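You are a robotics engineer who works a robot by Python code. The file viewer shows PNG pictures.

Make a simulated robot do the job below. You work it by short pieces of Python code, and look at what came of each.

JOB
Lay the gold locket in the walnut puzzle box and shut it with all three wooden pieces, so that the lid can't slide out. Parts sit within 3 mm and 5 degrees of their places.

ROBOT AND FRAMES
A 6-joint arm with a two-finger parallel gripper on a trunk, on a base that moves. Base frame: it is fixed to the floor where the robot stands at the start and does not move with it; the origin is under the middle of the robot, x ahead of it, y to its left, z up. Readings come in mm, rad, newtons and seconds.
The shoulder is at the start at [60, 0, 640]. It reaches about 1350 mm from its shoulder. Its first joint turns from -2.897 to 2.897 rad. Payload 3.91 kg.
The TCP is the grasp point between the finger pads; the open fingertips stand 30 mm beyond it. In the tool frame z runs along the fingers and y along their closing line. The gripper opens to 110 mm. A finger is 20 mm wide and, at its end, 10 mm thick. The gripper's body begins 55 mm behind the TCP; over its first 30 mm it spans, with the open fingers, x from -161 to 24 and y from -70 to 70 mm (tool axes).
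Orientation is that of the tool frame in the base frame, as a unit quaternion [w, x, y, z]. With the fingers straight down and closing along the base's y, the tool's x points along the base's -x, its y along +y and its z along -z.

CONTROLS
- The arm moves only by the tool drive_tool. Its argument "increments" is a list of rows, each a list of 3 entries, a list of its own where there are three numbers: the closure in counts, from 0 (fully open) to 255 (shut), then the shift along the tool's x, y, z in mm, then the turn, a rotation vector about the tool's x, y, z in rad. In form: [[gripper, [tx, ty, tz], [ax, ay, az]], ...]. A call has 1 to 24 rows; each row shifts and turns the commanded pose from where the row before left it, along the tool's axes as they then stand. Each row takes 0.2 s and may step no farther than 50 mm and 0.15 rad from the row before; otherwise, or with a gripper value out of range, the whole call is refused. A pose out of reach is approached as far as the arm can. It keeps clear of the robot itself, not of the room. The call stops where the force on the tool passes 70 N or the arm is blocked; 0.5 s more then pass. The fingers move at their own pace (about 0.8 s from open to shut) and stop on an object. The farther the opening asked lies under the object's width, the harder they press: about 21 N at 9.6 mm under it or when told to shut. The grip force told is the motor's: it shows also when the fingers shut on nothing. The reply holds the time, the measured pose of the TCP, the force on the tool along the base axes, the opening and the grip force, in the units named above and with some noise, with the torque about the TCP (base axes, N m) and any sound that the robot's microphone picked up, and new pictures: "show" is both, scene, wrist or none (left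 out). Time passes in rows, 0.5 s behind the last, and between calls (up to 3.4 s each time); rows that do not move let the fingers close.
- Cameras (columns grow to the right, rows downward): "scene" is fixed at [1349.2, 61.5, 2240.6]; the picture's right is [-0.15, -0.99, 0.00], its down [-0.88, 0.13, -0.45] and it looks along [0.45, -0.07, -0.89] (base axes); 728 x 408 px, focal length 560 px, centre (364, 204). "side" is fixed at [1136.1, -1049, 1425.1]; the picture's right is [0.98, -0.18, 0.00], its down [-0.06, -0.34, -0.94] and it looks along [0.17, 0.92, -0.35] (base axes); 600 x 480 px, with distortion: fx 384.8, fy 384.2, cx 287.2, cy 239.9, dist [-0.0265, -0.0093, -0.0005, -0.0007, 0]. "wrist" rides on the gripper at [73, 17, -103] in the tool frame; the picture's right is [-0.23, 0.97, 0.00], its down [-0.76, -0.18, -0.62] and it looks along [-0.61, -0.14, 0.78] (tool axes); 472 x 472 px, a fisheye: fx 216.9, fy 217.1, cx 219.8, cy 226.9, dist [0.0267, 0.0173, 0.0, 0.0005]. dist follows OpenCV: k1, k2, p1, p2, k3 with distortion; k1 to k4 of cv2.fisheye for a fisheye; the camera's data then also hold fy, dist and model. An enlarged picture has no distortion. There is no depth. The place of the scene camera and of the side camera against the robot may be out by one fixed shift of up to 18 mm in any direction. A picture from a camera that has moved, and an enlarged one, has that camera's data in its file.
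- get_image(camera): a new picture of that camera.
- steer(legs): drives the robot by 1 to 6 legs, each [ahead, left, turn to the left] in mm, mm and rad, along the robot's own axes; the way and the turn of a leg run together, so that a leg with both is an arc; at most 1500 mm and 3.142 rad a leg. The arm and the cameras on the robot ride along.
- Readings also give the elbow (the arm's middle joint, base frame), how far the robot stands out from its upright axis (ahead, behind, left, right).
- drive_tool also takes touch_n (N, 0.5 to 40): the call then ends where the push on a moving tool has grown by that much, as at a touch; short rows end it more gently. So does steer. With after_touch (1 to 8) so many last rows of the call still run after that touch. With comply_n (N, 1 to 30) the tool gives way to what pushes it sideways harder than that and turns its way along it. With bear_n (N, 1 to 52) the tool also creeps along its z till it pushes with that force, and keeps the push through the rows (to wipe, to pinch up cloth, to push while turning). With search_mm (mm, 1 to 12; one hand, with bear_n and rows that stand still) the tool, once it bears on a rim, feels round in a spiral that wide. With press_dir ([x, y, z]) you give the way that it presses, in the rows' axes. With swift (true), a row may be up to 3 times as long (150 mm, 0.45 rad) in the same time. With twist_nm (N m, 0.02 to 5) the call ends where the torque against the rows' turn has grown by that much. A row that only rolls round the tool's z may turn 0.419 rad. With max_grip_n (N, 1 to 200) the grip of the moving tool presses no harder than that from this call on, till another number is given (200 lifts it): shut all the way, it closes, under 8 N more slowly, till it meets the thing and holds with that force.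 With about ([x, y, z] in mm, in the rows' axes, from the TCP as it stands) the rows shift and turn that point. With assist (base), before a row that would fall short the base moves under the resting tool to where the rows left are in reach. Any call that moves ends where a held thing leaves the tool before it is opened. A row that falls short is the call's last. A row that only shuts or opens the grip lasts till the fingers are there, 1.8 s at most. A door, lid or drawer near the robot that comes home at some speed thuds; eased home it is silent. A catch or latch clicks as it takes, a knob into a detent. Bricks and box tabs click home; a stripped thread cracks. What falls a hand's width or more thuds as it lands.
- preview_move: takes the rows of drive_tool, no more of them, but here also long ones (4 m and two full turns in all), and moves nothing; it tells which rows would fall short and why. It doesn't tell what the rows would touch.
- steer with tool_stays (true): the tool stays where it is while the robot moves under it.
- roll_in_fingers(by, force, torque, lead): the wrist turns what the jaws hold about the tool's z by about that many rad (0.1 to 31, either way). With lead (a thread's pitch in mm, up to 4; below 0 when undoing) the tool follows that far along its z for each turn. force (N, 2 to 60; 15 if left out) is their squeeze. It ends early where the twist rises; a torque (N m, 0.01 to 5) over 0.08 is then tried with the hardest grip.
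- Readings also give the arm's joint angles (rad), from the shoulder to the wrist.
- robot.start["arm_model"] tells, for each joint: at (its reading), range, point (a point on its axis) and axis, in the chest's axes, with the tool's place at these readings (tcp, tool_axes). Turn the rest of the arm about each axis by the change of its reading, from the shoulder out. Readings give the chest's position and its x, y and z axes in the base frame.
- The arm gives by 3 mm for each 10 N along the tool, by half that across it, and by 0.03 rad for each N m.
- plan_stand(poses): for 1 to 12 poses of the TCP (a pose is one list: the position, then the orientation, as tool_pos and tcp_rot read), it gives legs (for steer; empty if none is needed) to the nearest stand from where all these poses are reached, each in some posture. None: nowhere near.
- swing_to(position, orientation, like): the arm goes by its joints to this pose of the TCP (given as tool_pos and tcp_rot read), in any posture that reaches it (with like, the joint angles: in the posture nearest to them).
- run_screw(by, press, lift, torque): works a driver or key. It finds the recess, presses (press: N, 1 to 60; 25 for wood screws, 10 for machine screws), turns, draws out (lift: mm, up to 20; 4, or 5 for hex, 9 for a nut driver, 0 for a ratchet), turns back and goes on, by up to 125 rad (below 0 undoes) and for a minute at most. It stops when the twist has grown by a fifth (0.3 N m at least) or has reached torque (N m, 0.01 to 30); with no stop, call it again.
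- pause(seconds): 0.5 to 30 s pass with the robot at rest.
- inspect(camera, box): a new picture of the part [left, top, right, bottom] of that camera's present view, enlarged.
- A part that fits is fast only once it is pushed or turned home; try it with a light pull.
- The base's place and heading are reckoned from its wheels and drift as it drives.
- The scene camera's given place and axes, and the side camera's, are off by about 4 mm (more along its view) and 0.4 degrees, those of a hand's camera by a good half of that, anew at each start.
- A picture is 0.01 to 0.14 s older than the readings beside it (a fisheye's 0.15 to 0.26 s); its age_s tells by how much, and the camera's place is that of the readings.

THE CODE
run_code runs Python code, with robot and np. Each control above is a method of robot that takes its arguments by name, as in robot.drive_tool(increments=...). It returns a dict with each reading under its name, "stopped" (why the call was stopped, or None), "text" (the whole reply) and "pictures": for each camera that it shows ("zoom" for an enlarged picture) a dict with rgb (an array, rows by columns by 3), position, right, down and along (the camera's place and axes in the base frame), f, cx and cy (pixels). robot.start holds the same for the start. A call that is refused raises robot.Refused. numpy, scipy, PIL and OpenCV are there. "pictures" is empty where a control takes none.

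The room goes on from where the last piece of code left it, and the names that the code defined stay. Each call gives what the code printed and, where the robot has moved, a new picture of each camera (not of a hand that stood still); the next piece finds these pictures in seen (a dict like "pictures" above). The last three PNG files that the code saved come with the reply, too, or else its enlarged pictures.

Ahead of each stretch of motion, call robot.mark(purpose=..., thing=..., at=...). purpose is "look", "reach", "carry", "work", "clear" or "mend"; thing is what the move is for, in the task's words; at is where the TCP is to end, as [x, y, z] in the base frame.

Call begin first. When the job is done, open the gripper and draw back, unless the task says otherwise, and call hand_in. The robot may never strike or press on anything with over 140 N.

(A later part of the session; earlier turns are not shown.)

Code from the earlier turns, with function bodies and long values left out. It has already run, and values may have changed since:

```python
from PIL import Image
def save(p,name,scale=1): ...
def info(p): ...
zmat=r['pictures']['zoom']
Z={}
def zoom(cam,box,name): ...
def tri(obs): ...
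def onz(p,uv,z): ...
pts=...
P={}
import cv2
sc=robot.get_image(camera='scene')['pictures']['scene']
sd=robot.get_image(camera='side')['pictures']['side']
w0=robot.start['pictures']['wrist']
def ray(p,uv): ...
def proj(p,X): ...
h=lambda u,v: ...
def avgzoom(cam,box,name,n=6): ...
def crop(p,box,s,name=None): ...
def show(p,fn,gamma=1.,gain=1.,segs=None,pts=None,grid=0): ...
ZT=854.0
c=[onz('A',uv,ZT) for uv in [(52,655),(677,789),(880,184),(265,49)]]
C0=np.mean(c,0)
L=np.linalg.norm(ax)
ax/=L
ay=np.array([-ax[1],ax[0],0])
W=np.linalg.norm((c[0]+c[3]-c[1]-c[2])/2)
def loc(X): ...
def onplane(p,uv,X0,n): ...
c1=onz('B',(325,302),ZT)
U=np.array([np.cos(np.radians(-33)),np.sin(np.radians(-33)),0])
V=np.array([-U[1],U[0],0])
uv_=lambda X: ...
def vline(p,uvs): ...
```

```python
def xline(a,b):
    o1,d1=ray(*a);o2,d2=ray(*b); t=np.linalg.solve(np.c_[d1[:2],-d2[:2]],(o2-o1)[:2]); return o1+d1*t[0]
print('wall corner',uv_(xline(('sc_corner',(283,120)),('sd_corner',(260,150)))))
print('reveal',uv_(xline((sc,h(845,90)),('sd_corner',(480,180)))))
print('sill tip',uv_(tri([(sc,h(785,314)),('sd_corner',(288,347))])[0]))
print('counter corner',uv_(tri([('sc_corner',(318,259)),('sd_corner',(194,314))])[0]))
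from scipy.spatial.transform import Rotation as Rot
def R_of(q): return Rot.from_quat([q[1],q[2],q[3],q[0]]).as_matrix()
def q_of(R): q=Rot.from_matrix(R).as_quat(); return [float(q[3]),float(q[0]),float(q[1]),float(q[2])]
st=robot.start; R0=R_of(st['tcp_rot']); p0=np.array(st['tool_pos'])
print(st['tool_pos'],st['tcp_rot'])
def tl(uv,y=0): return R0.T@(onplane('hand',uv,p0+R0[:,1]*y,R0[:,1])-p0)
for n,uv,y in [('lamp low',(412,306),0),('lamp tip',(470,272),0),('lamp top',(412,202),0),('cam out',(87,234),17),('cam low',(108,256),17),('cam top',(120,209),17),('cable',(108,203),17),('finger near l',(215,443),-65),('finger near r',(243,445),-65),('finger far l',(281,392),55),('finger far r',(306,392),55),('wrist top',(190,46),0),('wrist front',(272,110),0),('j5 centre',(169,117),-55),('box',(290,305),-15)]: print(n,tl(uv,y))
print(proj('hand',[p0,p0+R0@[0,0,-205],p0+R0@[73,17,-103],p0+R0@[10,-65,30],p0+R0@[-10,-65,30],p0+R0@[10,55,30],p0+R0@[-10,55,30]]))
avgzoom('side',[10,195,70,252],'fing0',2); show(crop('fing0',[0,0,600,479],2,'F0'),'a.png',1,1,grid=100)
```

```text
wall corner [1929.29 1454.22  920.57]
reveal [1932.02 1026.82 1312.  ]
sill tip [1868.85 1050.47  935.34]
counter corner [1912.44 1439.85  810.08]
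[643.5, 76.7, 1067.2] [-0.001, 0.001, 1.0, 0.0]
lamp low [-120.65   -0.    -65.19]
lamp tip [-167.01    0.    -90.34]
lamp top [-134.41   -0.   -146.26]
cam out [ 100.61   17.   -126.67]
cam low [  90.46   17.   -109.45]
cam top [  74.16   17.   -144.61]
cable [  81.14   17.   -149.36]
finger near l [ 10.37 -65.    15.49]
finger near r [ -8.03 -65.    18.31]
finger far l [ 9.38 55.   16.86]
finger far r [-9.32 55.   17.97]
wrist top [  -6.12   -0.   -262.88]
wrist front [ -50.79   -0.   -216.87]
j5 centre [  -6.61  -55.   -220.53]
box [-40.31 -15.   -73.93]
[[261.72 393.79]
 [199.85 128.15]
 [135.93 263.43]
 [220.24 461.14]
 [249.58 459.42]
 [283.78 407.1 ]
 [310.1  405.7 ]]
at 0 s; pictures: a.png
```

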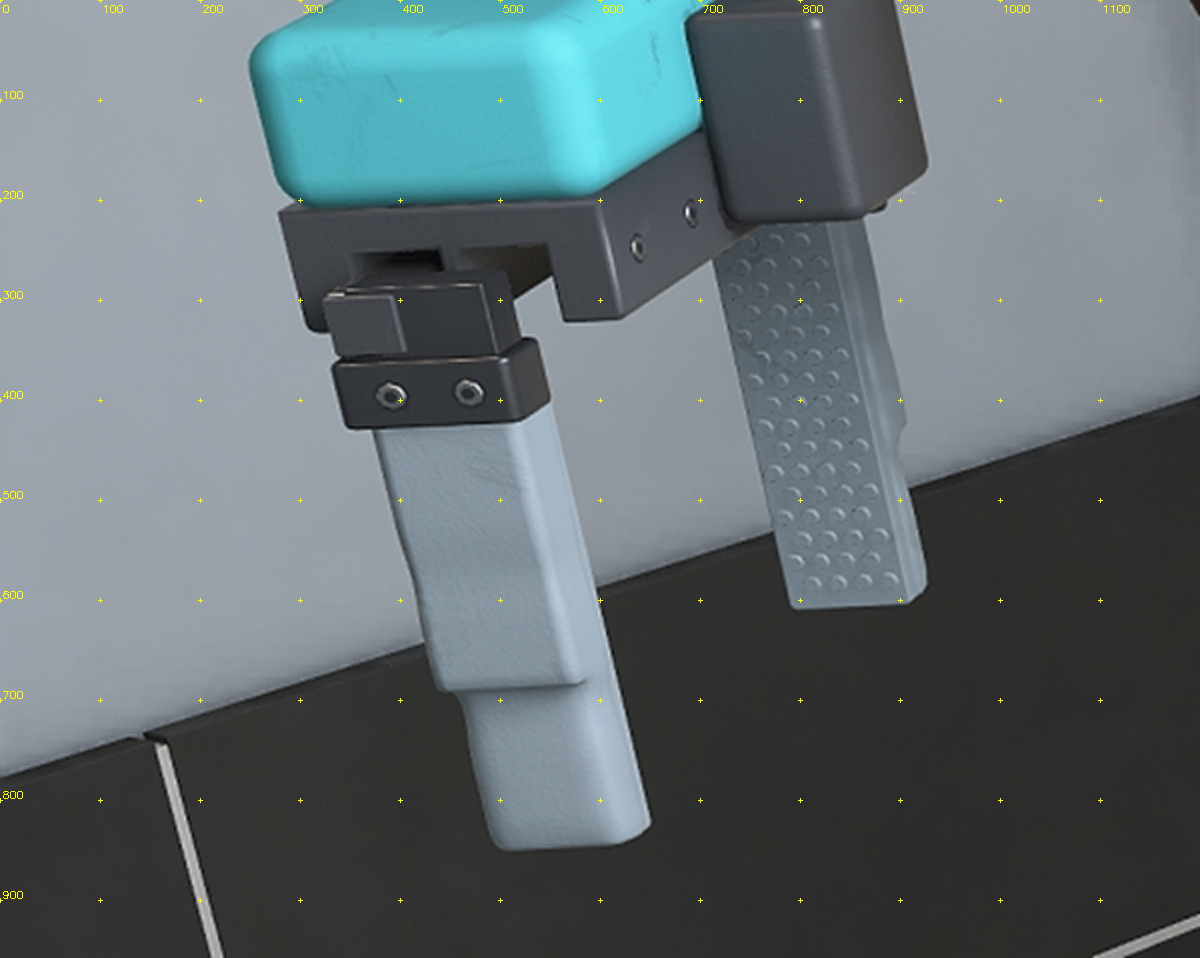

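```python
for uv in [(190,5),(240,40),(320,62),(400,48),(450,15)]:
    print([np.round(np.linalg.norm(onz(w0,h(*uv),z)[:2])) for z in (20,80,150,250)],onz(w0,h(*uv),80))
for uv in [(927,757),(970,777),(914,680)]: print('pedal',uv_(onz(sc,h(*uv),30)))
def rm(u,v,z=0): return U*u+V*v+np.array([0,0,z])
def Rtool(lamp_room,tilt=0):
    # lamp_room: azimuth of the lamp (-x tool) in room frame; tilt>0: tips point toward lamp side (hand leans to camera side)
    a=np.radians(lamp_room-33); hdir=np.array([np.cos(a),np.sin(a),0]); t=np.radians(tilt)
    z=hdir*np.sin(t)+np.array([0,0,-np.cos(t)]); x=-(hdir*np.cos(t)+np.array([0,0,np.sin(t)]))
    return np.c_[x,np.cross(z,x),z]
am=robot.start['arm_model']
def fk_chest(q):
    T=np.eye(4);pts=[]
    for i in range(7):
        a=np.array(am['axis'][i]);p=np.array(am['point'][i]); pts.append(T[:3,:3]@p+T[:3,3])
        if np.linalg.norm(a)<.5: continue
        Ri=Rot.from_rotvec(a/np.linalg.norm(a)*(q[i]-am['at'][i])).as_matrix();Ti=np.eye(4);Ti[:3,:3]=Ri;Ti[:3,3]=p-Ri@p;T=T@Ti
    return T[:3,:3]@np.array(am['tcp'])+T[:3,3],T[:3,:3]@np.array(am['tool_axes']).T,np.array(pts)
from scipy.optimize import least_squares
def ik(p,R,stand,q0=None):
    Rb=Rot.from_euler('z',stand[2]).as_matrix(); c=np.array([stand[0],stand[1],0])+Rb@[60,0,638]
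    pc=Rb.T@(p-c);Rc=Rb.T@R
    def f(q):
        a,b,_=fk_chest(q); return np.r_[(a-pc)/300,Rot.from_matrix(b.T@Rc).as_rotvec(),q[2]]
    s=least_squares(f,am['at'] if q0 is None else q0); return s.x,s.cost,fk_chest(s.x)[2]@Rb.T+c
stand=np.r_[rm(1232,502)[:2],0.066]; print(stand)
def tipP(tip,R): return tip-R[:,2]*30
for n,tip,R in [('locket',rm(1719,958,806),Rtool(50)),('box',rm(1805,1268,817),Rtool(100.3)),('cover',rm(1681,1033,808),Rtool(24.4)),('lid',rm(1647,939,822),Rtool(87,50)),('lid in',rm(1875,1281,851),Rtool(10.3,50)),('lid home',rm(1808,1268,851),Rtool(10.3,50)),('red',rm(1632,1100,849),Rtool(70,-12)),('red in',rm(1848,1276,885),Rtool(135,-12))]:
    q,c_,pt=ik(tipP(tip,R),R,stand); print(n,q,round(c_,6),'elbow',uv_(pt[3]),'wrist',uv_(pt[5]))
```

```text
[np.float64(389.0), np.float64(363.0), np.float64(336.0), np.float64(306.0)] [   5.34 -362.6    80.  ]
[np.float64(318.0), np.float64(309.0), np.float64(304.0), np.float64(303.0)] [ 147.26 -272.19   80.  ]
[np.float64(284.0), np.float64(294.0), np.float64(308.0), np.float64(329.0)] [ 272.71 -110.44   80.  ]
[np.float64(289.0), np.float64(304.0), np.float64(322.0), np.float64(347.0)] [296.28  67.78  80.  ]
[np.float64(301.0), np.float64(312.0), np.float64(325.0), np.float64(345.0)] [246.71 190.64  80.  ]
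pedal [1596.39  596.59   30.  ]
pedal [1595.49  509.88   30.  ]
pedal [1724.36  669.98   30.  ]
[1306.65 -249.98    0.07]
locket [-0.12  0.08 -0.    1.92  0.    1.14 -0.11] 0.0 elbow [1345.39  600.62 1226.11] wrist [1719.06  958.08 1041.  ]
box [-0.3   0.57 -0.    1.21  0.    1.37 -0.8 ] 0.0 elbow [1486.18  825.39 1115.31] wrist [1805.03 1268.1  1052.  ]
cover [-0.25  0.13  0.    1.86  0.    1.16  0.46] 0.0 elbow [1353.7   629.64 1221.21] wrist [1681.04 1033.07 1043.  ]
lid [ 0.09 -0.18 -0.    2.33  1.12  0.77 -1.72] 0.0 elbow [1225.23  503.21 1230.  ] wrist [1637.68  759.24  973.08]
lid in [-0.4   0.45  0.    1.49 -0.94  0.8   1.4 ] 0.0 elbow [1429.69  793.96 1153.07] wrist [1697.87 1248.87 1002.05]
lid home [-0.46  0.38 -0.    1.59 -0.98  0.83  1.49] 0.0 elbow [1395.64  769.92 1173.02] wrist [1630.86 1235.87 1002.05]
red [-0.38  0.23 -0.    1.66 -0.04  1.46 -0.19] 0.0 elbow [1371.02  689.5  1205.89] wrist [1648.74 1146.   1078.85]
red in [-0.32  0.65  0.    0.96 -0.21  1.58 -1.39] 0.0 elbow [1501.54  859.54 1085.53] wrist [1813.47 1310.65 1114.85]
at 0 s; pictures: none, as the robot has not moved
```

```python
th=0.066; d=np.array([1306.6-2.3,-250-2.3]); hd=-0.003
a=hd+ (th-hd)/2; leg=np.array([[np.cos(a),np.sin(a)],[-np.sin(a),np.cos(a)]])@d
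robot.mark(purpose='reach',thing='gold locket',at=[1944,-131,1067])
r=robot.steer(legs=[[float(leg[0]),float(leg[1]),th-hd]]); print(r['text']); last=r
```

```text
t: 6.8
tool_pos: [1968.6, -109.0, 1065.9]
tcp_rot: [-0.001, -0.039, 0.999, 0.001]
contact_force: [-0.6, 0.0, 0.5]
torque: [-0.03, -0.03, -0.01]
finger_gap: 110.1
gripper_force: 0.0
joint angles: [-0.131, -0.016, 0.0, 1.599, 0.0, 1.559, 0.131]
elbow: [1431.9, -224.9, 1229.8]
robot x, y, heading: [1330.5, -237.0, 0.077]
stands out: [806.0, 305.0, 305.0, 305.0]
chest position: [1394.8, -230.9, 639.0]
chest axes: [[0.9969, 0.0792, -0.0027], [-0.0792, 0.9969, -0.0003], [0.0027, 0.0005, 1.0]]
at 7 s; pictures: scene, wrist, side
```

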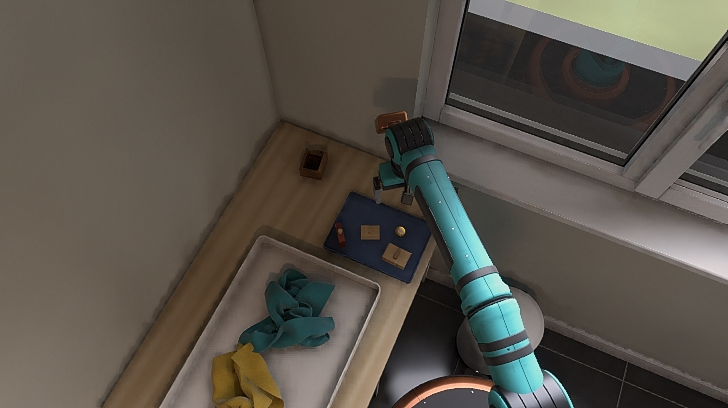

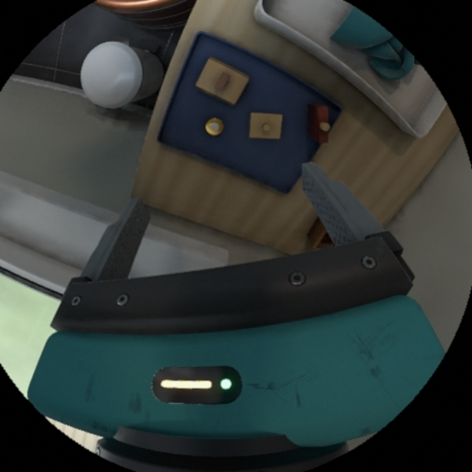

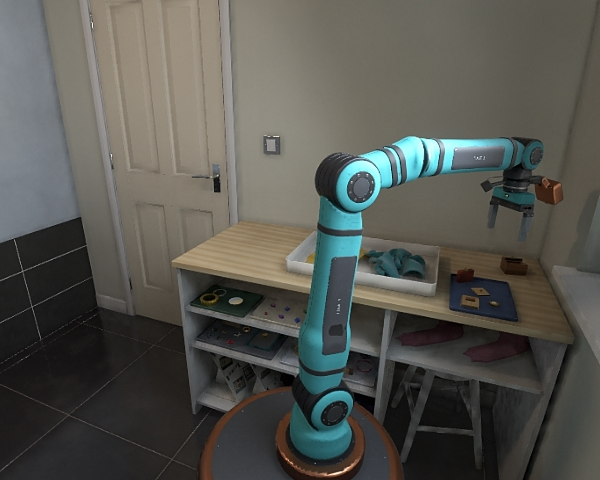

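```python
np.set_printoptions(precision=3,suppress=True,linewidth=170)
avgzoom('side',[478,190,548,246],'sd_f1',3); show(crop('sd_f1',[0,0,600,479],2,'F1'),'a.png',.7,1.1,grid=100)
avgzoom('scene',[362,140,470,210],'sc_f1',3); show(crop('sc_f1',[0,0,728,408],2,'G1'),'b.png',.7,1.1,grid=100)
r=robot.inspect(camera='wrist',box=[185,35,345,165]); print(r['text']); Z['w1']=r['pictures']['zoom']; print(info(Z['w1']),Z['w1']['rgb'].shape); print(info(seen['wrist']))
show(crop('w1',[0,0,472,472],2,'W1'),'c.png',.7,1.1,grid=100)
print({k:v for k,v in r.items() if k not in('pictures','text')})
```

```text
2.01 times; it has an f, cx and cy of its own
{'position': array([1893.9,  -97.2, 1169.5]), 'right': array([0.15 , 0.989, 0.   ]), 'down': array([ 0.774, -0.118,  0.623]), 'along': array([ 0.616, -0.093, -0.782]), 'f': 436.2, 'cx': 92.4, 'cy': 590.6, 'age_s': 0.211} (472, 472, 3)
{'position': array([1893.9,  -97.2, 1169.5]), 'right': array([0.15 , 0.989, 0.   ]), 'down': array([ 0.774, -0.118,  0.623]), 'along': array([ 0.616, -0.093, -0.782]), 'f': 216.9, 'cx': 219.8, 'cy': 226.9, 'fy': 217.1, 'dist': array([0.027, 0.017, 0.   , 0.001]), 'model': 'fisheye', 'age_s': 0.211}
{'stopped': None, '2.01 times; it has an f, cx and cy of its own': ''}
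at 7 s; pictures: a.png, b.png, c.png
```

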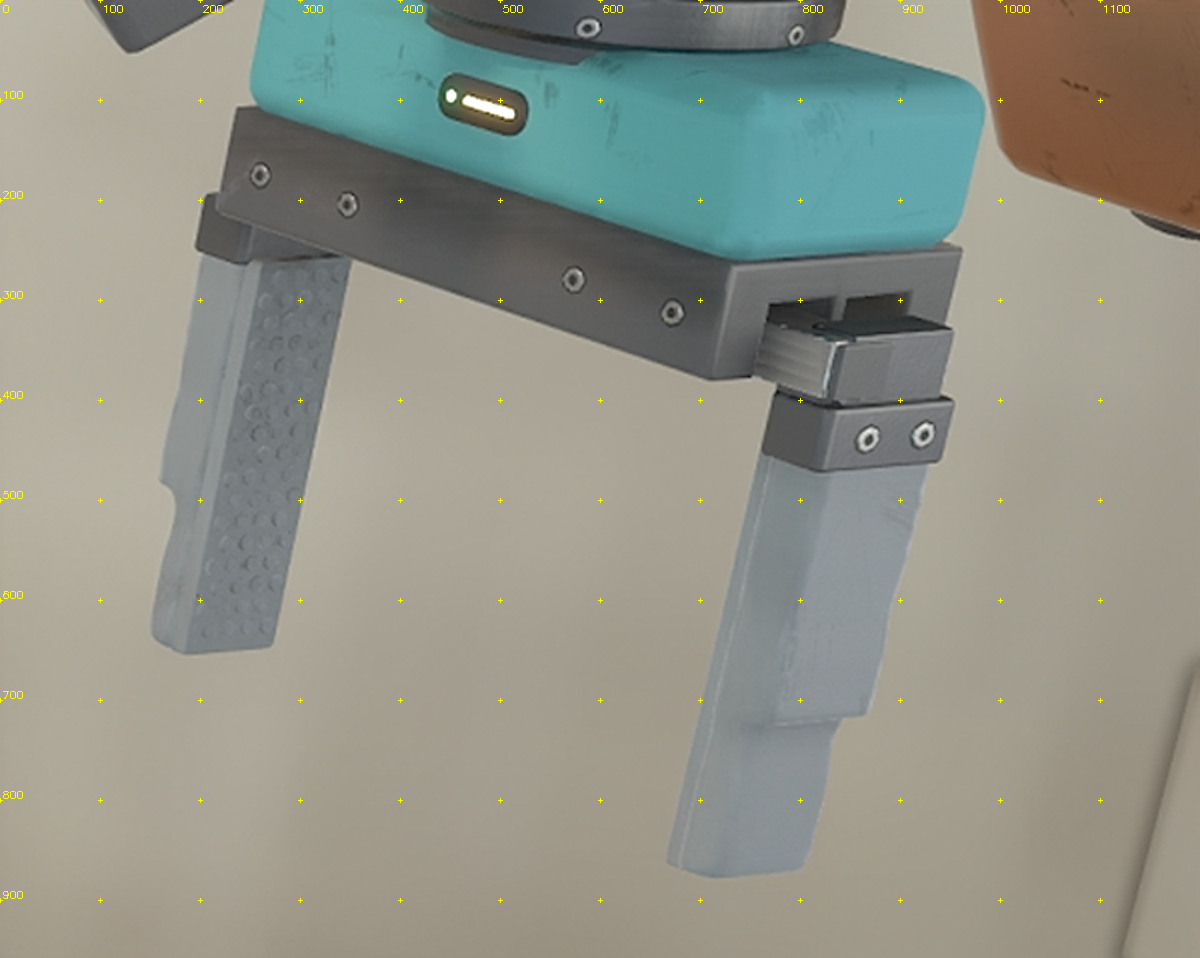

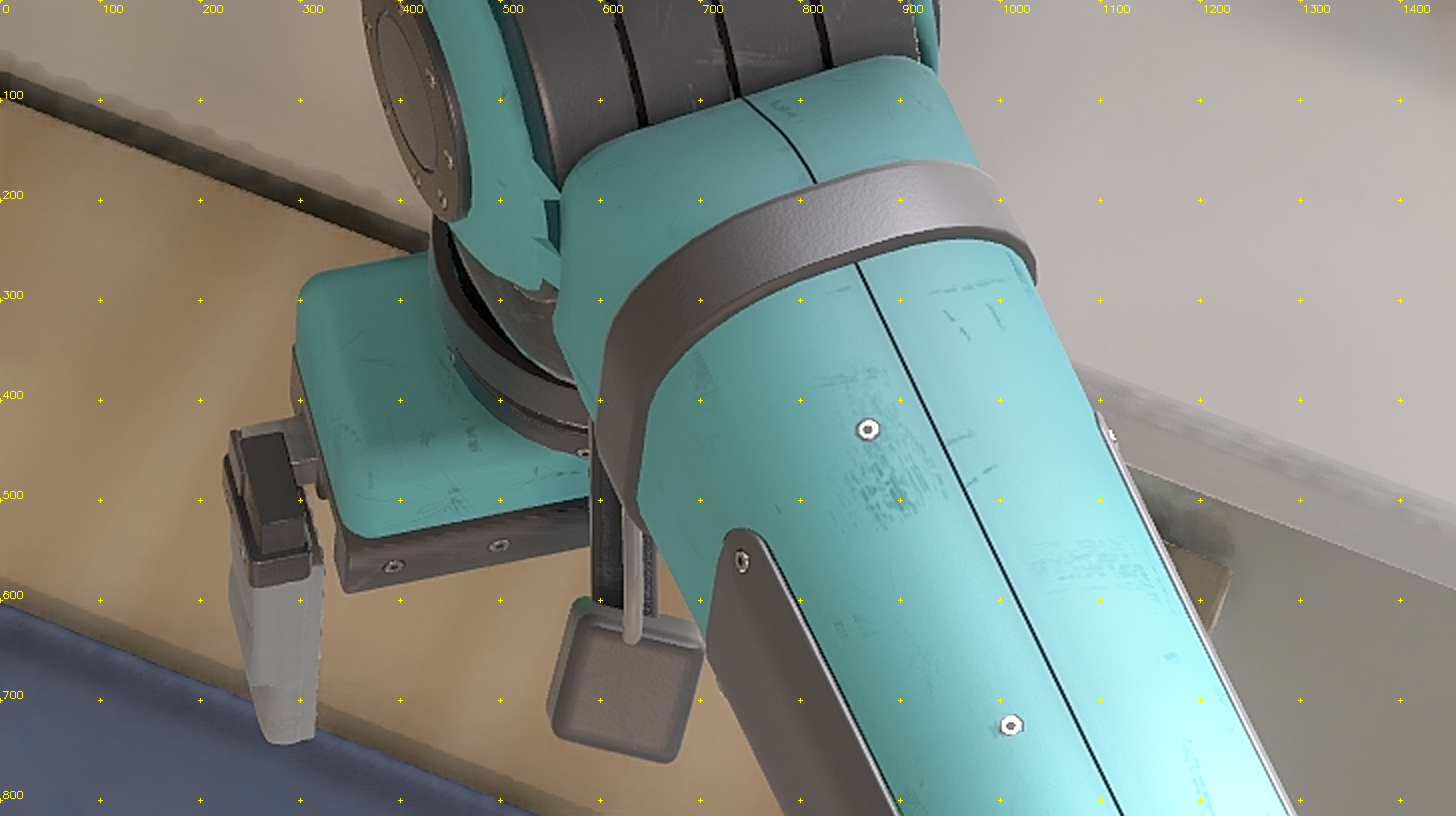

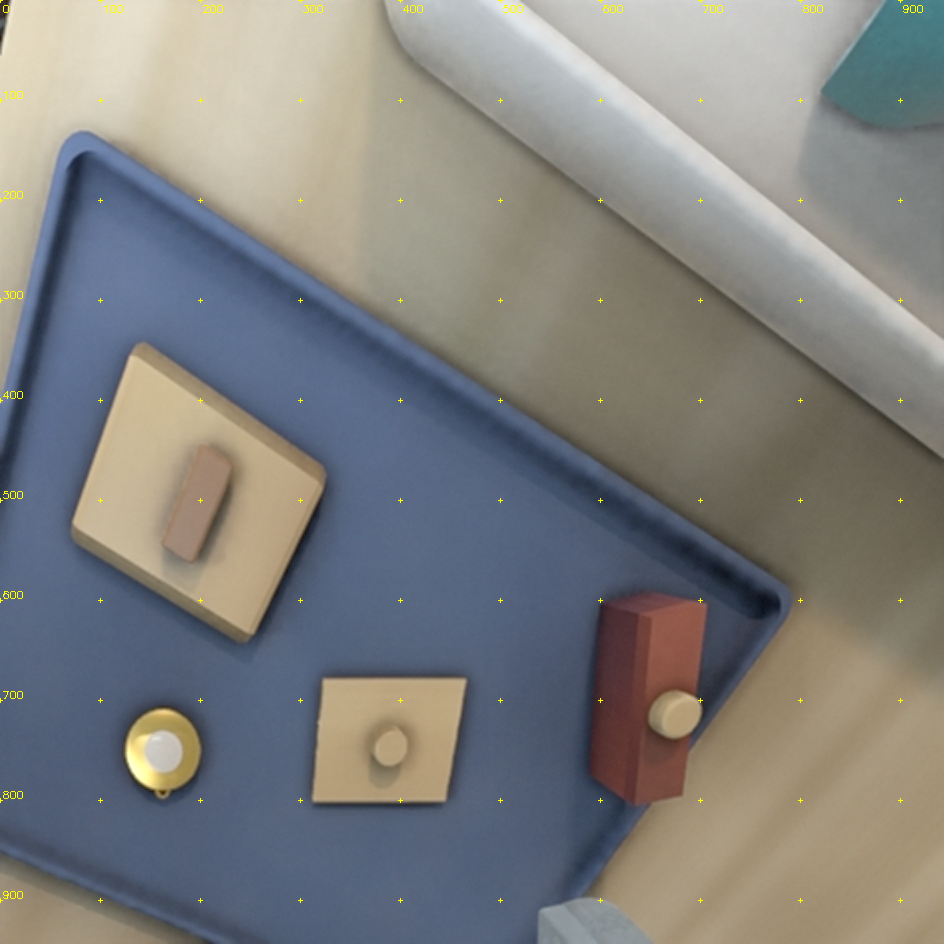

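```python
r1=last
zoom('wrist',[285,150,385,295],'w1r'); zoom('wrist',[65,190,165,310],'w1l')
show(crop('w1r',[0,0,472,472],2,'W1r'),'a.png',.6,1.2,grid=100);show(crop('w1l',[0,0,472,472],2,'W1l'),'b.png',.6,1.3,grid=100)
g=robot.get_image(camera='wrist'); print(g['text'],info(g['pictures']['wrist']))
for rr,w in ((robot.start,w0),(r1,seen['wrist'])):
    R=R_of(rr['tcp_rot']); print(R.T@(w['position']-np.array(rr['tool_pos'])),R.T@w['right'],R.T@w['down'],R.T@w['along'])
print(repr(w['right'].tolist()))
```

```text
w1r {'f': 558.1, 'cx': -120.9, 'cy': 251.3}
w1l {'f': 693.1, 'cx': 634.3, 'cy': 140.5}
taken {'position': array([1893.9,  -97.2, 1169.5]), 'right': array([0.15 , 0.989, 0.   ]), 'down': array([ 0.774, -0.118,  0.623]), 'along': array([ 0.616, -0.093, -0.782]), 'f': 216.9, 'cx': 219.8, 'cy': 226.9, 'fy': 217.1, 'dist': array([0.027, 0.017, 0.   , 0.001]), 'model': 'fisheye', 'age_s': 0.211}
[  72.236   16.656 -101.256] [-0.225  0.974 -0.   ] [-0.762 -0.176 -0.623] [-0.607 -0.14   0.782]
[  73.752   17.803 -103.422] [-0.227  0.974  0.001] [-0.761 -0.177 -0.624] [-0.608 -0.143  0.781]
[0.1505, 0.9886, 0.0004]
at 7 s; pictures: a.png, b.png
```

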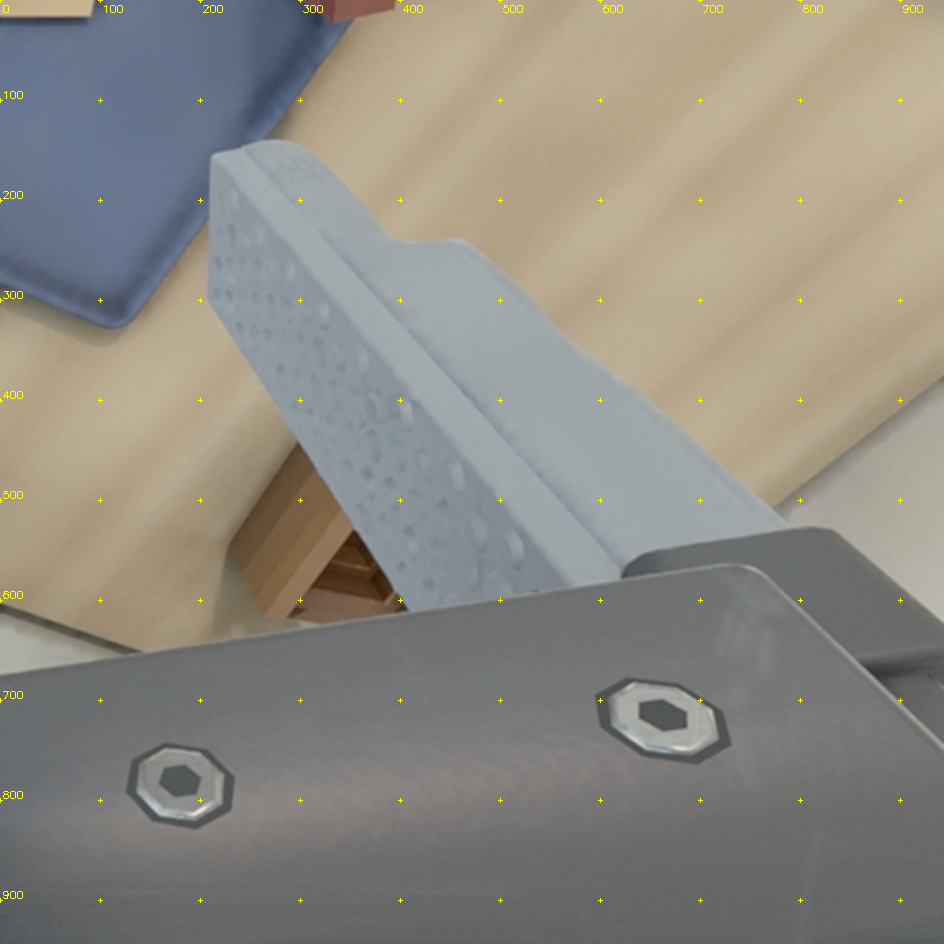

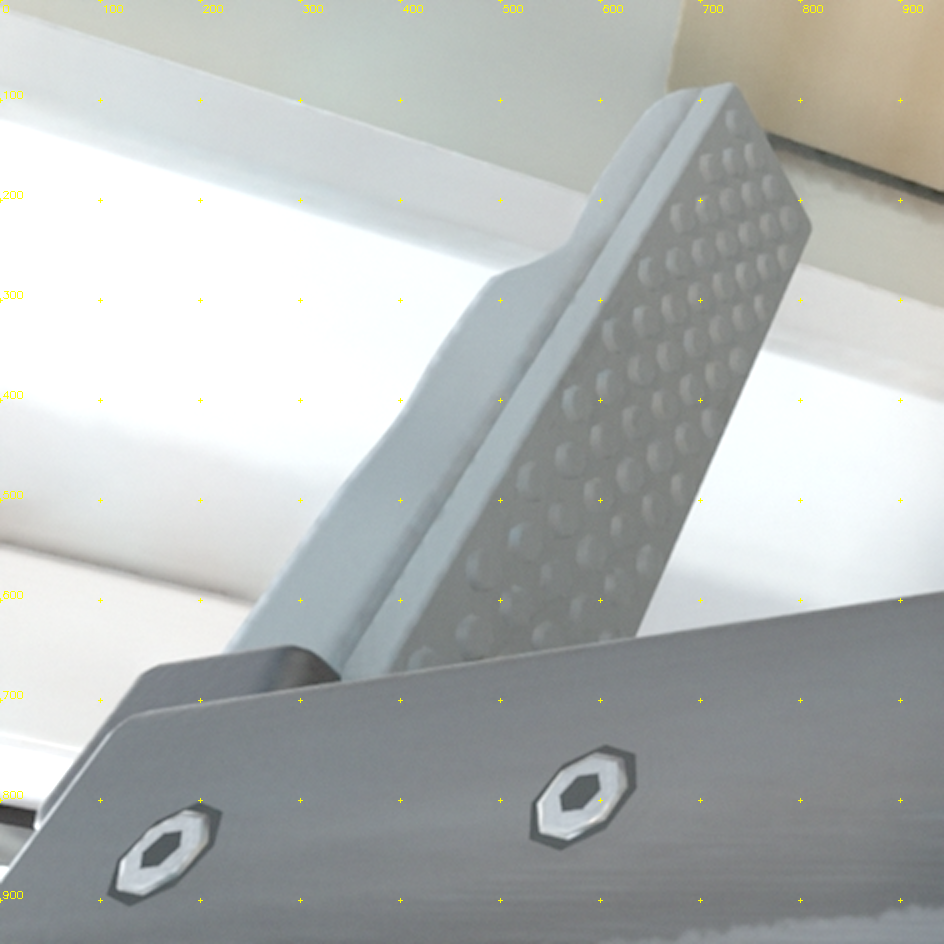

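```python
def orth(M): u,_,vt=np.linalg.svd(M); return u@vt
def camR(p): return orth(np.c_[p['right'],p['down'],p['along']])
az=np.radians(13.05); el=np.arcsin(0.6232)
Mr=np.c_[[-np.sin(az),np.cos(az),0],[-np.cos(el)*np.cos(az),-np.cos(el)*np.sin(az),-np.sin(el)],[-np.sin(el)*np.cos(az),-np.sin(el)*np.sin(az),np.cos(el)]]
Mp=np.array([73.0,16.9,-102.8])
def kind(p):
    x=np.array(p['position'])
    return 'sc' if abs(x[2]-2240.6)<1 else 'sd' if abs(x[1]+1049)<1 else 'w'
def toolpose(p):
    R=camR(p)@Mr.T; return np.array(p['position'])-R@Mp,R
rv=lambda v:Rot.from_rotvec(v).as_matrix()
PV=np.array([2000,0,850.])
def campose(p,th):
    k=kind(p);R=camR(p);o=np.array(p['position'],float)
    if k=='w': return o+R@th['w'][:3],R@rv(th['w'][3:]/1000)
    o=o+th[k][:3];R=rv(th[k][3:]/1000)@R
    G=rv(th['g'][3:]/1000); return G@(o-PV)+PV+th['g'][:3],G@R
def cal(p,th=None):
    if isinstance(p,str): p=Z[p]
    o,R=campose(p,th or TH); q=dict(p); q.update(position=o,right=R[:,0],down=R[:,1],along=R[:,2]); return q
def camray(p,uv):
    q=dict(p); q.update(position=np.zeros(3),right=[1,0,0],down=[0,1,0],along=[0,0,1]); return ray(q,uv)[1]
def solve(resf,th,free,**kw):
    sizes=[np.size(th[k]) for k in free]; x0=np.concatenate([np.ravel(th[k]) for k in free]).astype(float)
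    def un(x):
        t=dict(th);i=0
        for k,s in zip(free,sizes): t[k]=(x0+x)[i:i+s] if np.ndim(th[k]) else (x0+x)[i]; i+=s
        return t
    def jac(x):
        f0=resf(un(x)); J=np.zeros((len(f0),len(x)))
        for i in range(len(x)):
            y=x.copy();y[i]+=1e-3;J[:,i]=(resf(un(y))-f0)/1e-3
        return J
    s=least_squares(lambda x:resf(un(x)),np.zeros(len(x0)),jac=jac,**kw)
    sg=np.sqrt(np.diag(np.linalg.pinv(s.jac.T@s.jac))); sig={};i=0
    for k,n in zip(free,sizes): sig[k]=sg[i:i+n];i+=n
    return un(s.x),sig,s
Z['zmat']=zmat; pts['locket']=[('C',(351,397)),('sd_lid',(467,292))]
for k,uv in {'red top a':(682,795),'red top b':(634,806),'red top c':(650,613),'red top d':(707,603),'red bot c':(601,602),'red knob':(680,714),'cov a':(446,802),'cov b':(312,802),'cov c':(322,678),'cov d':(467,678),'cov knob':(391,746),'locket':(163,750)}.items(): pts[k]=pts[k][:2]+[('W1',uv)]
pts['box top closed-left']=[('A',(52,655)),('B',(135,60))];pts['box top closed-right']=[('A',(677,789)),('B',(325,302))]
pts['box top open-right']=[('A',(880,184)),('B',(1110,368)),('W1r',(263,615))];pts['box top open-left']=[('A',(265,49)),('B',(890,121))]
pts['box bot closed-right']=[('A',(706,1003)),('B',(239,691))];pts['box bot closed-left']=[('A',(96,868)),('B',(56,432))]
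pts['box bot open-right']=[('A',(903,405)),('B',(1015,760)),('W1r',(228,547))]
hand=[('s+2','F1',(260,174.5)),('s+1','F1',(347.5,204)),('s-1','F1',(573,279)),('s-2','F1',(672.5,312)),('s+2','G1',(393,566)),('s+1','G1',(499,545)),
('s+2','W1r',(663,715)),('s+1','W1r',(180,780)),('s-1','W1l',(580,792)),('s-2','W1l',(161,849)),
('p++','W1r',(211,154)),('p-+','W1r',(208,298)),('p+-','W1l',(734,81)),('p--','W1l',(813,226)),('p++','F1',(185,655)),('p-+','F1',(272,647)),('p+-','F1',(665,863)),('p++','G1',(316,738))]
def hp(n,th):
    if n[0]=='s': return np.array([th['scr'][0],(1 if n[1]=='+' else -1)*th['scr'][int(n[2])],th['scr'][3]])
    return np.array([th['wx']*(1 if n[1]=='+' else -1),55.*(1 if n[2]=='+' else -1),30])
T1=toolpose(Z['w1']); print(T1[0])
TH={'w':np.zeros(6),'sc':np.zeros(6),'sd':np.zeros(6),'g':np.zeros(6),'scr':np.array([22,22,43,-63.]),'wx':10.}
PR={k:[(Z[p],camray(Z[p],uv)) for p,uv in v] for k,v in pts.items()}
HR=[(n,Z[p],camray(Z[p],uv)) for n,p,uv in hand]
def tri2(v,th):
    A=np.zeros((3,3));b=np.zeros(3);rs=[]
    for p,d in v:
        o,R=campose(p,th);d=R@d;M=np.eye(3)-np.outer(d,d);A+=M;b+=M@o;rs.append((o,M))
    x=np.linalg.solve(A,b);return x,np.concatenate([M@(x-o) for o,M in rs])
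def prior(th): return np.r_[th['w']/np.r_[[2.5]*3,[4]*3],th['sc']/np.r_[[4]*3,[6]*3],th['sd']/np.r_[[4]*3,[6]*3],th['g']/[20,20,15,2,2,15]]
def res1(th):
    out=[prior(th),[(th['wx']-10)/.3]];X={}
    for k,v in PR.items():
        X[k],e=tri2(v,th);out.append(e/.3)
    for grp in (['box top closed-left','box top closed-right','box top open-right','box top open-left'],['red bot c','red bot d','lid bot c']):
        z=np.array([X[k][2] for k in grp]);out.append((z-z.mean())/.5)
    for n,p,d in HR:
        o,R=campose(p,th);d=R@d;x=T1[0]+T1[1]@hp(n,th)-o;out.append((x-d*(d@x))/((.05 if n[0]=='s' else .2) if kind(p)=='w' else (.2 if n[0]=='s' else .4)))
    return np.concatenate(out)
TH,sig,s=solve(res1,TH,list(TH),loss='soft_l1')
for k in TH: print(k,TH[k],sig[k])
print(s.cost,len(s.fun))
for k,v in PR.items(): P[k],e=tri2(v,TH); print(k,P[k],np.abs(e).max().round(2))
print(s.fun[-3*len(HR):].reshape(-1,3))
```

```text
[1967.906 -108.412 1066.642]
w [-0.228 -0.81   8.99   0.826 -1.068 -1.169] [0.145 0.392 0.277 2.677 1.209 0.836]
sc [ 0.545 -2.938 -1.029 -1.011  4.378  0.3  ] [3.493 4.532 3.326 2.088 3.054 3.431]
sd [ 0.037  4.125  0.14   3.491 -2.662  2.398] [3.464 4.886 3.253 2.162 2.896 3.607]
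g [ 20.68   16.315 -20.221   0.609   0.185   2.695] [4.965 5.412 4.333 1.823 1.893 3.715]
scr [ 22.795  24.945  45.472 -62.874] [0.334 0.104 0.175 0.24 ]
wx 9.562563583931377 [0.114]
30.9080859155902 278
box top closed-left [2189.227  136.461  847.334] 0.09
box top closed-right [2165.545   78.199  847.015] 0.05
box top open-right [2230.904   50.71   846.93 ] 0.11
box top open-left [2255.242  109.134  847.2  ] 0.02
box bot closed-right [2165.666   78.281  804.114] 0.11
box bot closed-left [2189.399  136.463  804.947] 0.02
red top a [2004.068   54.9    850.396] 0.24
red top b [2004.986   39.61   850.172] 0.12
red top c [1949.046   35.761  850.007] 0.44
red top d [1948.696   51.479  850.264] 0.15
red bot c [1949.734   36.231  807.35 ] 0.25
red bot d [1948.701   51.27   807.66 ] 0.02
red knob [1976.292   45.311  859.396] 0.32
cov a [2005.742  -14.603  810.702] 0.48
cov b [1998.395  -64.764  809.715] 0.46
cov c [1957.803  -58.737  810.33 ] 0.16
cov d [1965.235   -8.515  810.845] 0.18
cov knob [1981.278  -36.754  820.449] 0.25
lid top a [1938.968  -84.108  816.803] 0.09
lid top b [1902.667 -134.857  815.867] 0.13
lid top c [1866.708 -108.789  815.127] 0.07
lid top d [1903.371  -57.8    816.313] 0.12
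lid bot c [1862.914 -106.64   807.175] 0.16
locket [1971.514 -117.942  814.657] 0.21
box bot open-right [2231.562   50.927  804.316] 0.54
[[-0.141 -0.397 -1.8  ]
 [-0.027 -0.265 -0.99 ]
 [ 0.304 -0.222  0.147]
 [-0.073  0.286  0.7  ]
 [-0.072 -0.434  0.017]
 [ 0.066  0.365 -0.018]
 [-0.382  0.449 -0.045]
 [ 0.439 -0.409  0.44 ]
 [-0.271 -0.358  0.003]
 [ 0.184  0.234 -0.131]
 [-0.662 -0.04  -0.307]
 [ 0.23  -0.122  0.092]
 [-0.264  0.549 -0.423]
 [-0.198  0.29  -0.28 ]
 [ 0.239 -0.155  0.104]
 [ 0.595 -0.433  0.163]
 [ 0.173  0.587  1.757]
 [ 0.968  0.595  0.414]]
at 7 s; pictures: none, as the robot has not moved
```

```python
from scipy.spatial.transform import Slerp
from scipy.interpolate import PchipInterpolator
def cnt(gap): return int(round(np.clip(255*(1-gap/110),0,255)))
def wpic(): return robot.get_image(camera='wrist')['pictures']['wrist']
def now(): return toolpose(wpic())
def rows_from(p0,R0,poses,grips):
    rows=[]
    for (p,R),g in zip(poses,grips):
        rows.append([int(g),[float(x) for x in R0.T@(p-p0)],[float(x) for x in Rot.from_matrix(R0.T@R).as_rotvec()]]);p0,R0=p,R
    return rows
def ease(n,a=.25):
    t=(np.arange(n)+.5)/n; v=np.minimum(1,np.minimum(t,1-t)/a); return np.cumsum(v)/v.sum()
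def bez(cp,s):
    from math import comb
    cp=np.array(cp,float);n=len(cp)-1
    return sum(comb(n,i)*np.outer(s**i*(1-s)**(n-i),cp[i]) for i in range(n+1))
def path(cp,Ra,Rb,n,rs=(0,1),a=.25):
    # cp: Bezier control points of the fingertip centre
    s=ease(n,a);tp=bez(cp,s);sr=np.clip((s-rs[0])/(rs[1]-rs[0]),0,1)
    Rs=Slerp([0,1],Rot.from_matrix([Ra,Rb]))(sr).as_matrix()
    return [(t-R[:,2]*30,R) for t,R in zip(tp,Rs)]
def tipof(T): return T[0]+T[1][:,2]*30
def chk(rows): print(len(rows),'rows, max step',max(np.linalg.norm(r[1]) for r in rows).round(1),max(np.linalg.norm(r[2]) for r in rows).round(3))
LOG=[]
def go(rows,**kw):
    global last
    last=robot.drive_tool(increments=rows,**kw); print(last['text']); T=now(); LOG.append((last,T)); print('tip',tipof(T)); return T
T=now(); Rg=Rtool(55); tgt=np.array([1971.5,-118,836])
ps=path([tipof(T),tgt+[0,0,80],tgt],T[1],Rg,9,(0,.85))
rows=rows_from(*T,ps,np.minimum(cnt(42),np.arange(1,10)*30)); chk(rows)
robot.mark(purpose='reach',thing='gold locket',at=[1971.5,-118,840.5])
T=go(rows); print(Rot.from_matrix(Rg.T@T[1]).as_rotvec()); CMD=ps[-1]
```

```text
9 rows, max step 33.2 0.053
t: 9.4
tool_pos: [1971.1, -121.3, 866.1]
tcp_rot: [-0.002, -0.193, 0.981, 0.002]
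contact_force: [0.0, 0.6, 0.2]
torque: [0.0, -0.02, 0.0]
finger_gap: 42.1
gripper_force: 0.0
joint angles: [-0.112, 0.023, 0.0, 1.923, 0.003, 1.194, -0.199]
elbow: [1452.0, -219.9, 1230.6]
joints allow a turn about the tool's z of: [3.142, -2.793]
robot x, y, heading: [1330.4, -237.0, 0.077]
stands out: [810.0, 305.0, 305.0, 305.0]
chest position: [1394.9, -231.0, 639.0]
chest axes: [[0.9969, 0.0792, -0.0031], [-0.0792, 0.9969, -0.0002], [0.0031, 0.0005, 1.0]]
tip [1971.492 -119.343  836.217]
[-0.004  0.002 -0.002]
at 9 s; pictures: scene, wrist, side
```

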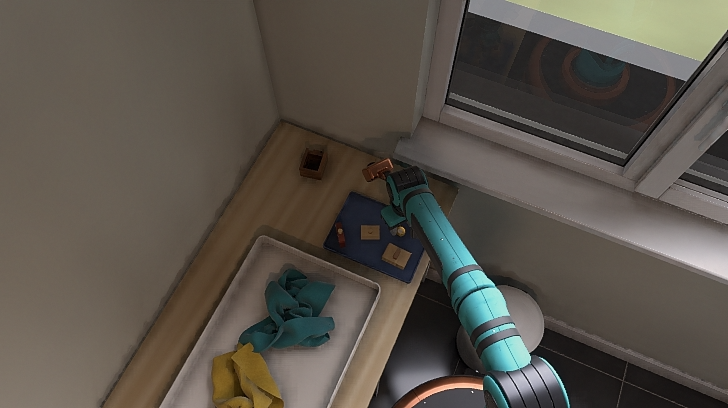

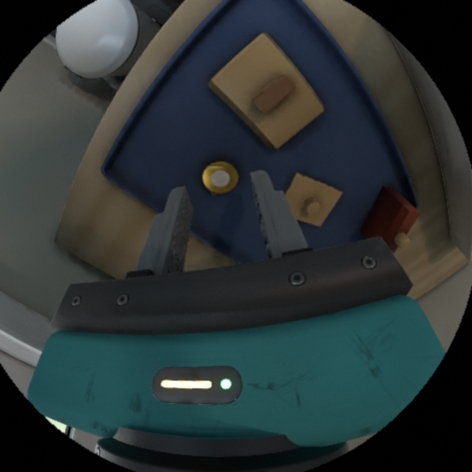

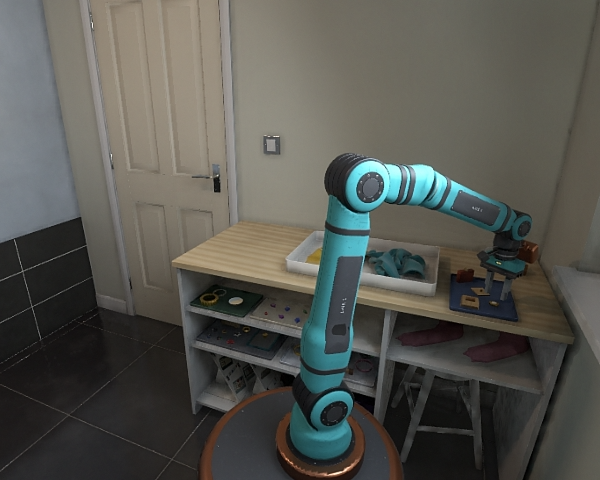

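```python
T2=T
zoom('wrist',[165,140,285,230],'w2k'); zoom('wrist',[205,30,330,155],'w2l'); zoom('wrist',[278,165,350,232],'w2c'); zoom('wrist',[355,180,425,255],'w2r')
avgzoom('side',[470,250,535,315],'sd_f2',3)
show(cal(crop('w2k',[0,0,472,472],2,'W2k')),'a.png',.8,1.1,grid=100,pts=[P['locket']]+[T[0]+T[1]@[sx*9.56,sy*21.05,30] for sx in(1,-1) for sy in (1,-1)])
show(cal(crop('w2l',[0,0,472,472],2,'W2l')),'b.png',.8,1.1,grid=100,pts=[P[k] for k in P if k.startswith('lid')])
show(cal(crop('sd_f2',[0,0,600,479],2,'F2')),'c.png',.7,1.2,grid=100,pts=[T[0]+T[1]@hp(n,TH) for n in('s+1','s+2','s-1','s-2')]+[T[0]+T[1]@[sx*9.56,sy*21.05,30] for sx in(1,-1) for sy in (1,-1)])
```

```text
w2k {'f': 791.2, 'cx': 214.2, 'cy': 401.4}
w2l {'f': 470.7, 'cx': 79.8, 'cy': 633.4}
w2c {'f': 1126.0, 'cx': -309.1, 'cy': 406.7}
w2r {'f': 767.0, 'cx': -543.0, 'cy': 283.3}
at 9 s; pictures: a.png, b.png, c.png
```

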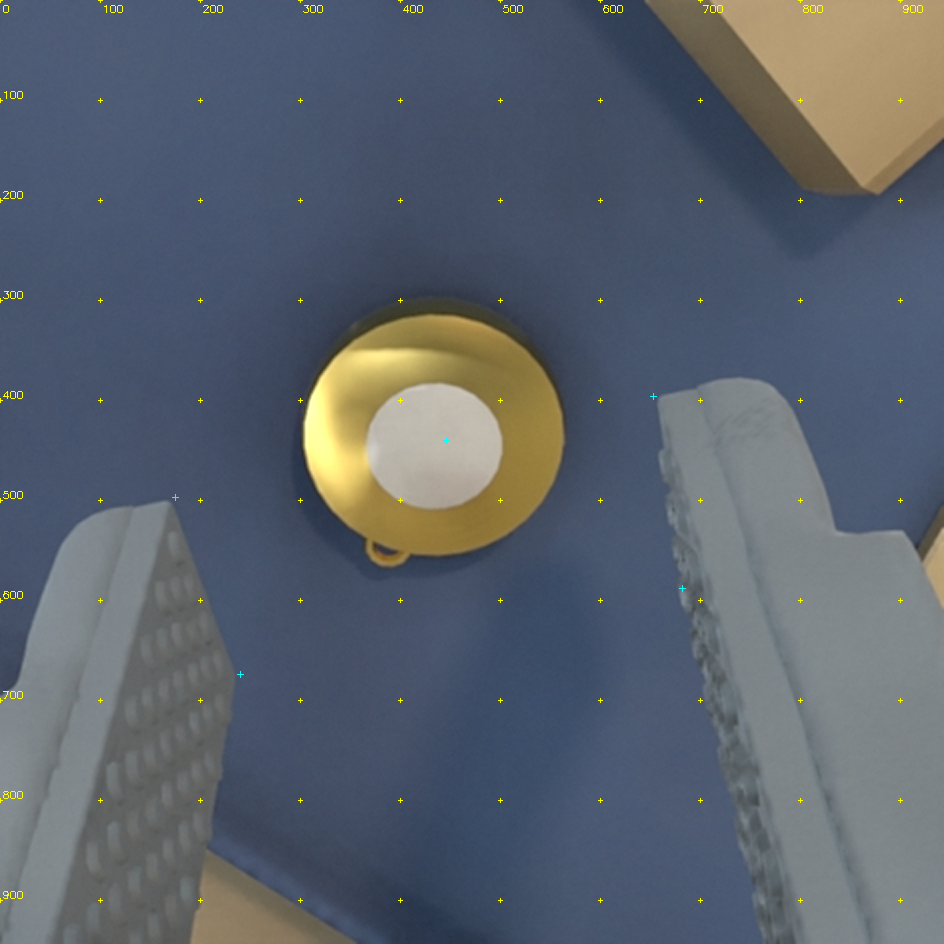

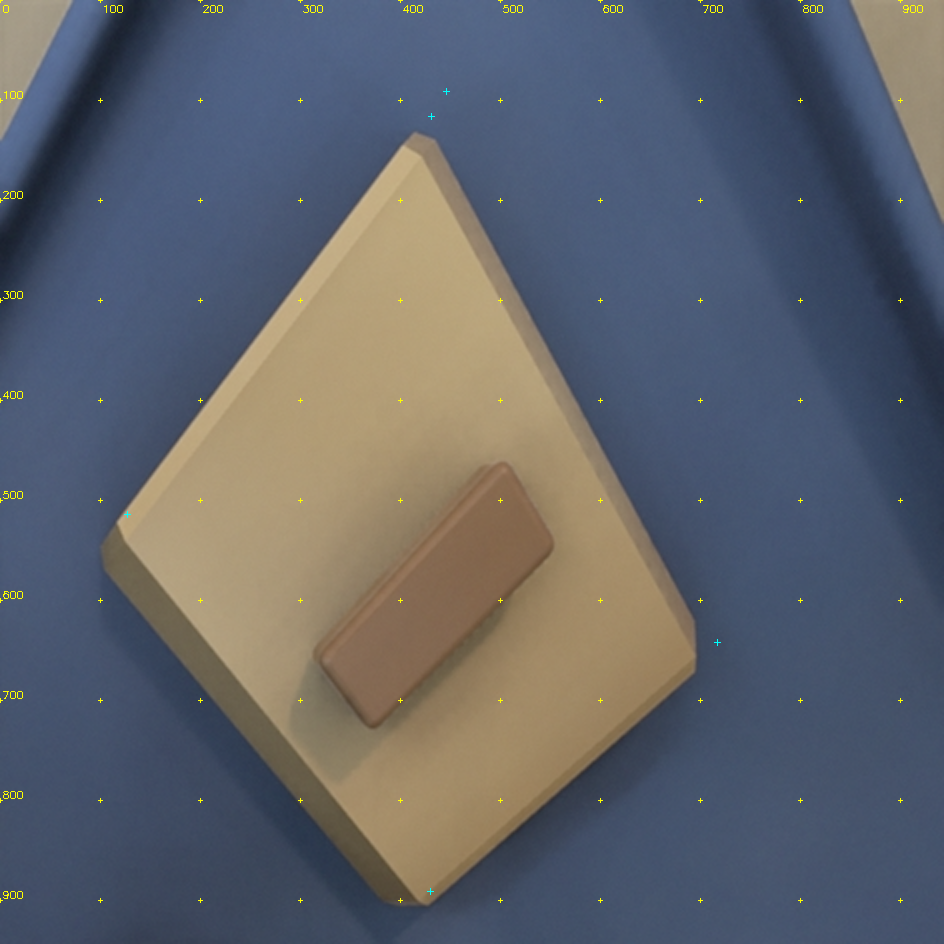

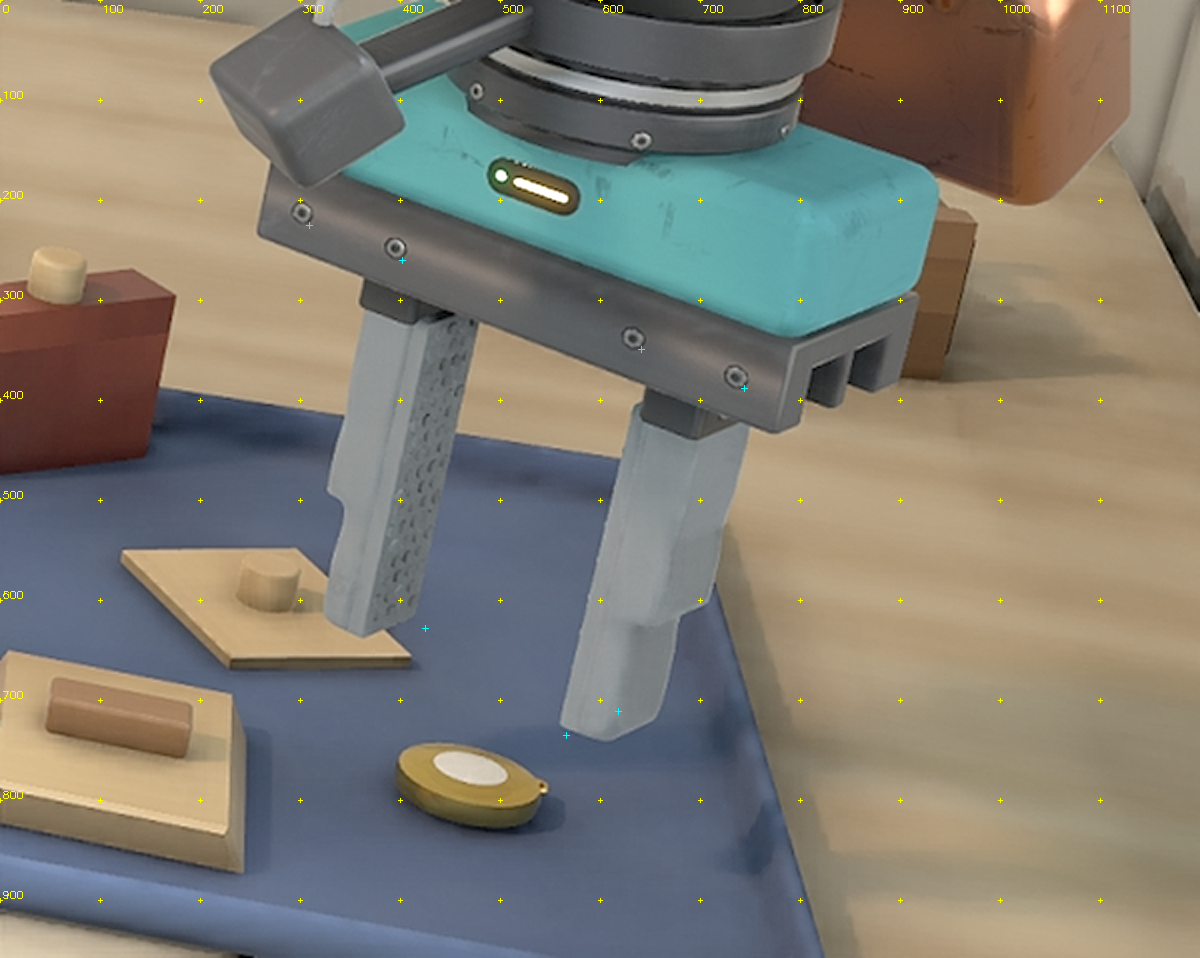

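```python
show(crop('w2c',[0,0,472,472],2,'W2c'),'a.png',.8,1.1,grid=100)
show(crop('w2r',[0,0,472,472],2,'W2r'),'b.png',.7,1.2,grid=100)
avgzoom('scene',[355,195,430,250],'sc_f2',3)
show(cal(crop('sc_f2',[100,0,650,408],2.4,'G2')),'c.png',.7,1.2,grid=100,pts=[T[0]+T[1]@hp(n,TH) for n in('s+1','s+2','s-1','s-2')])
```

```text
at 9 s; pictures: a.png, b.png, c.png
```

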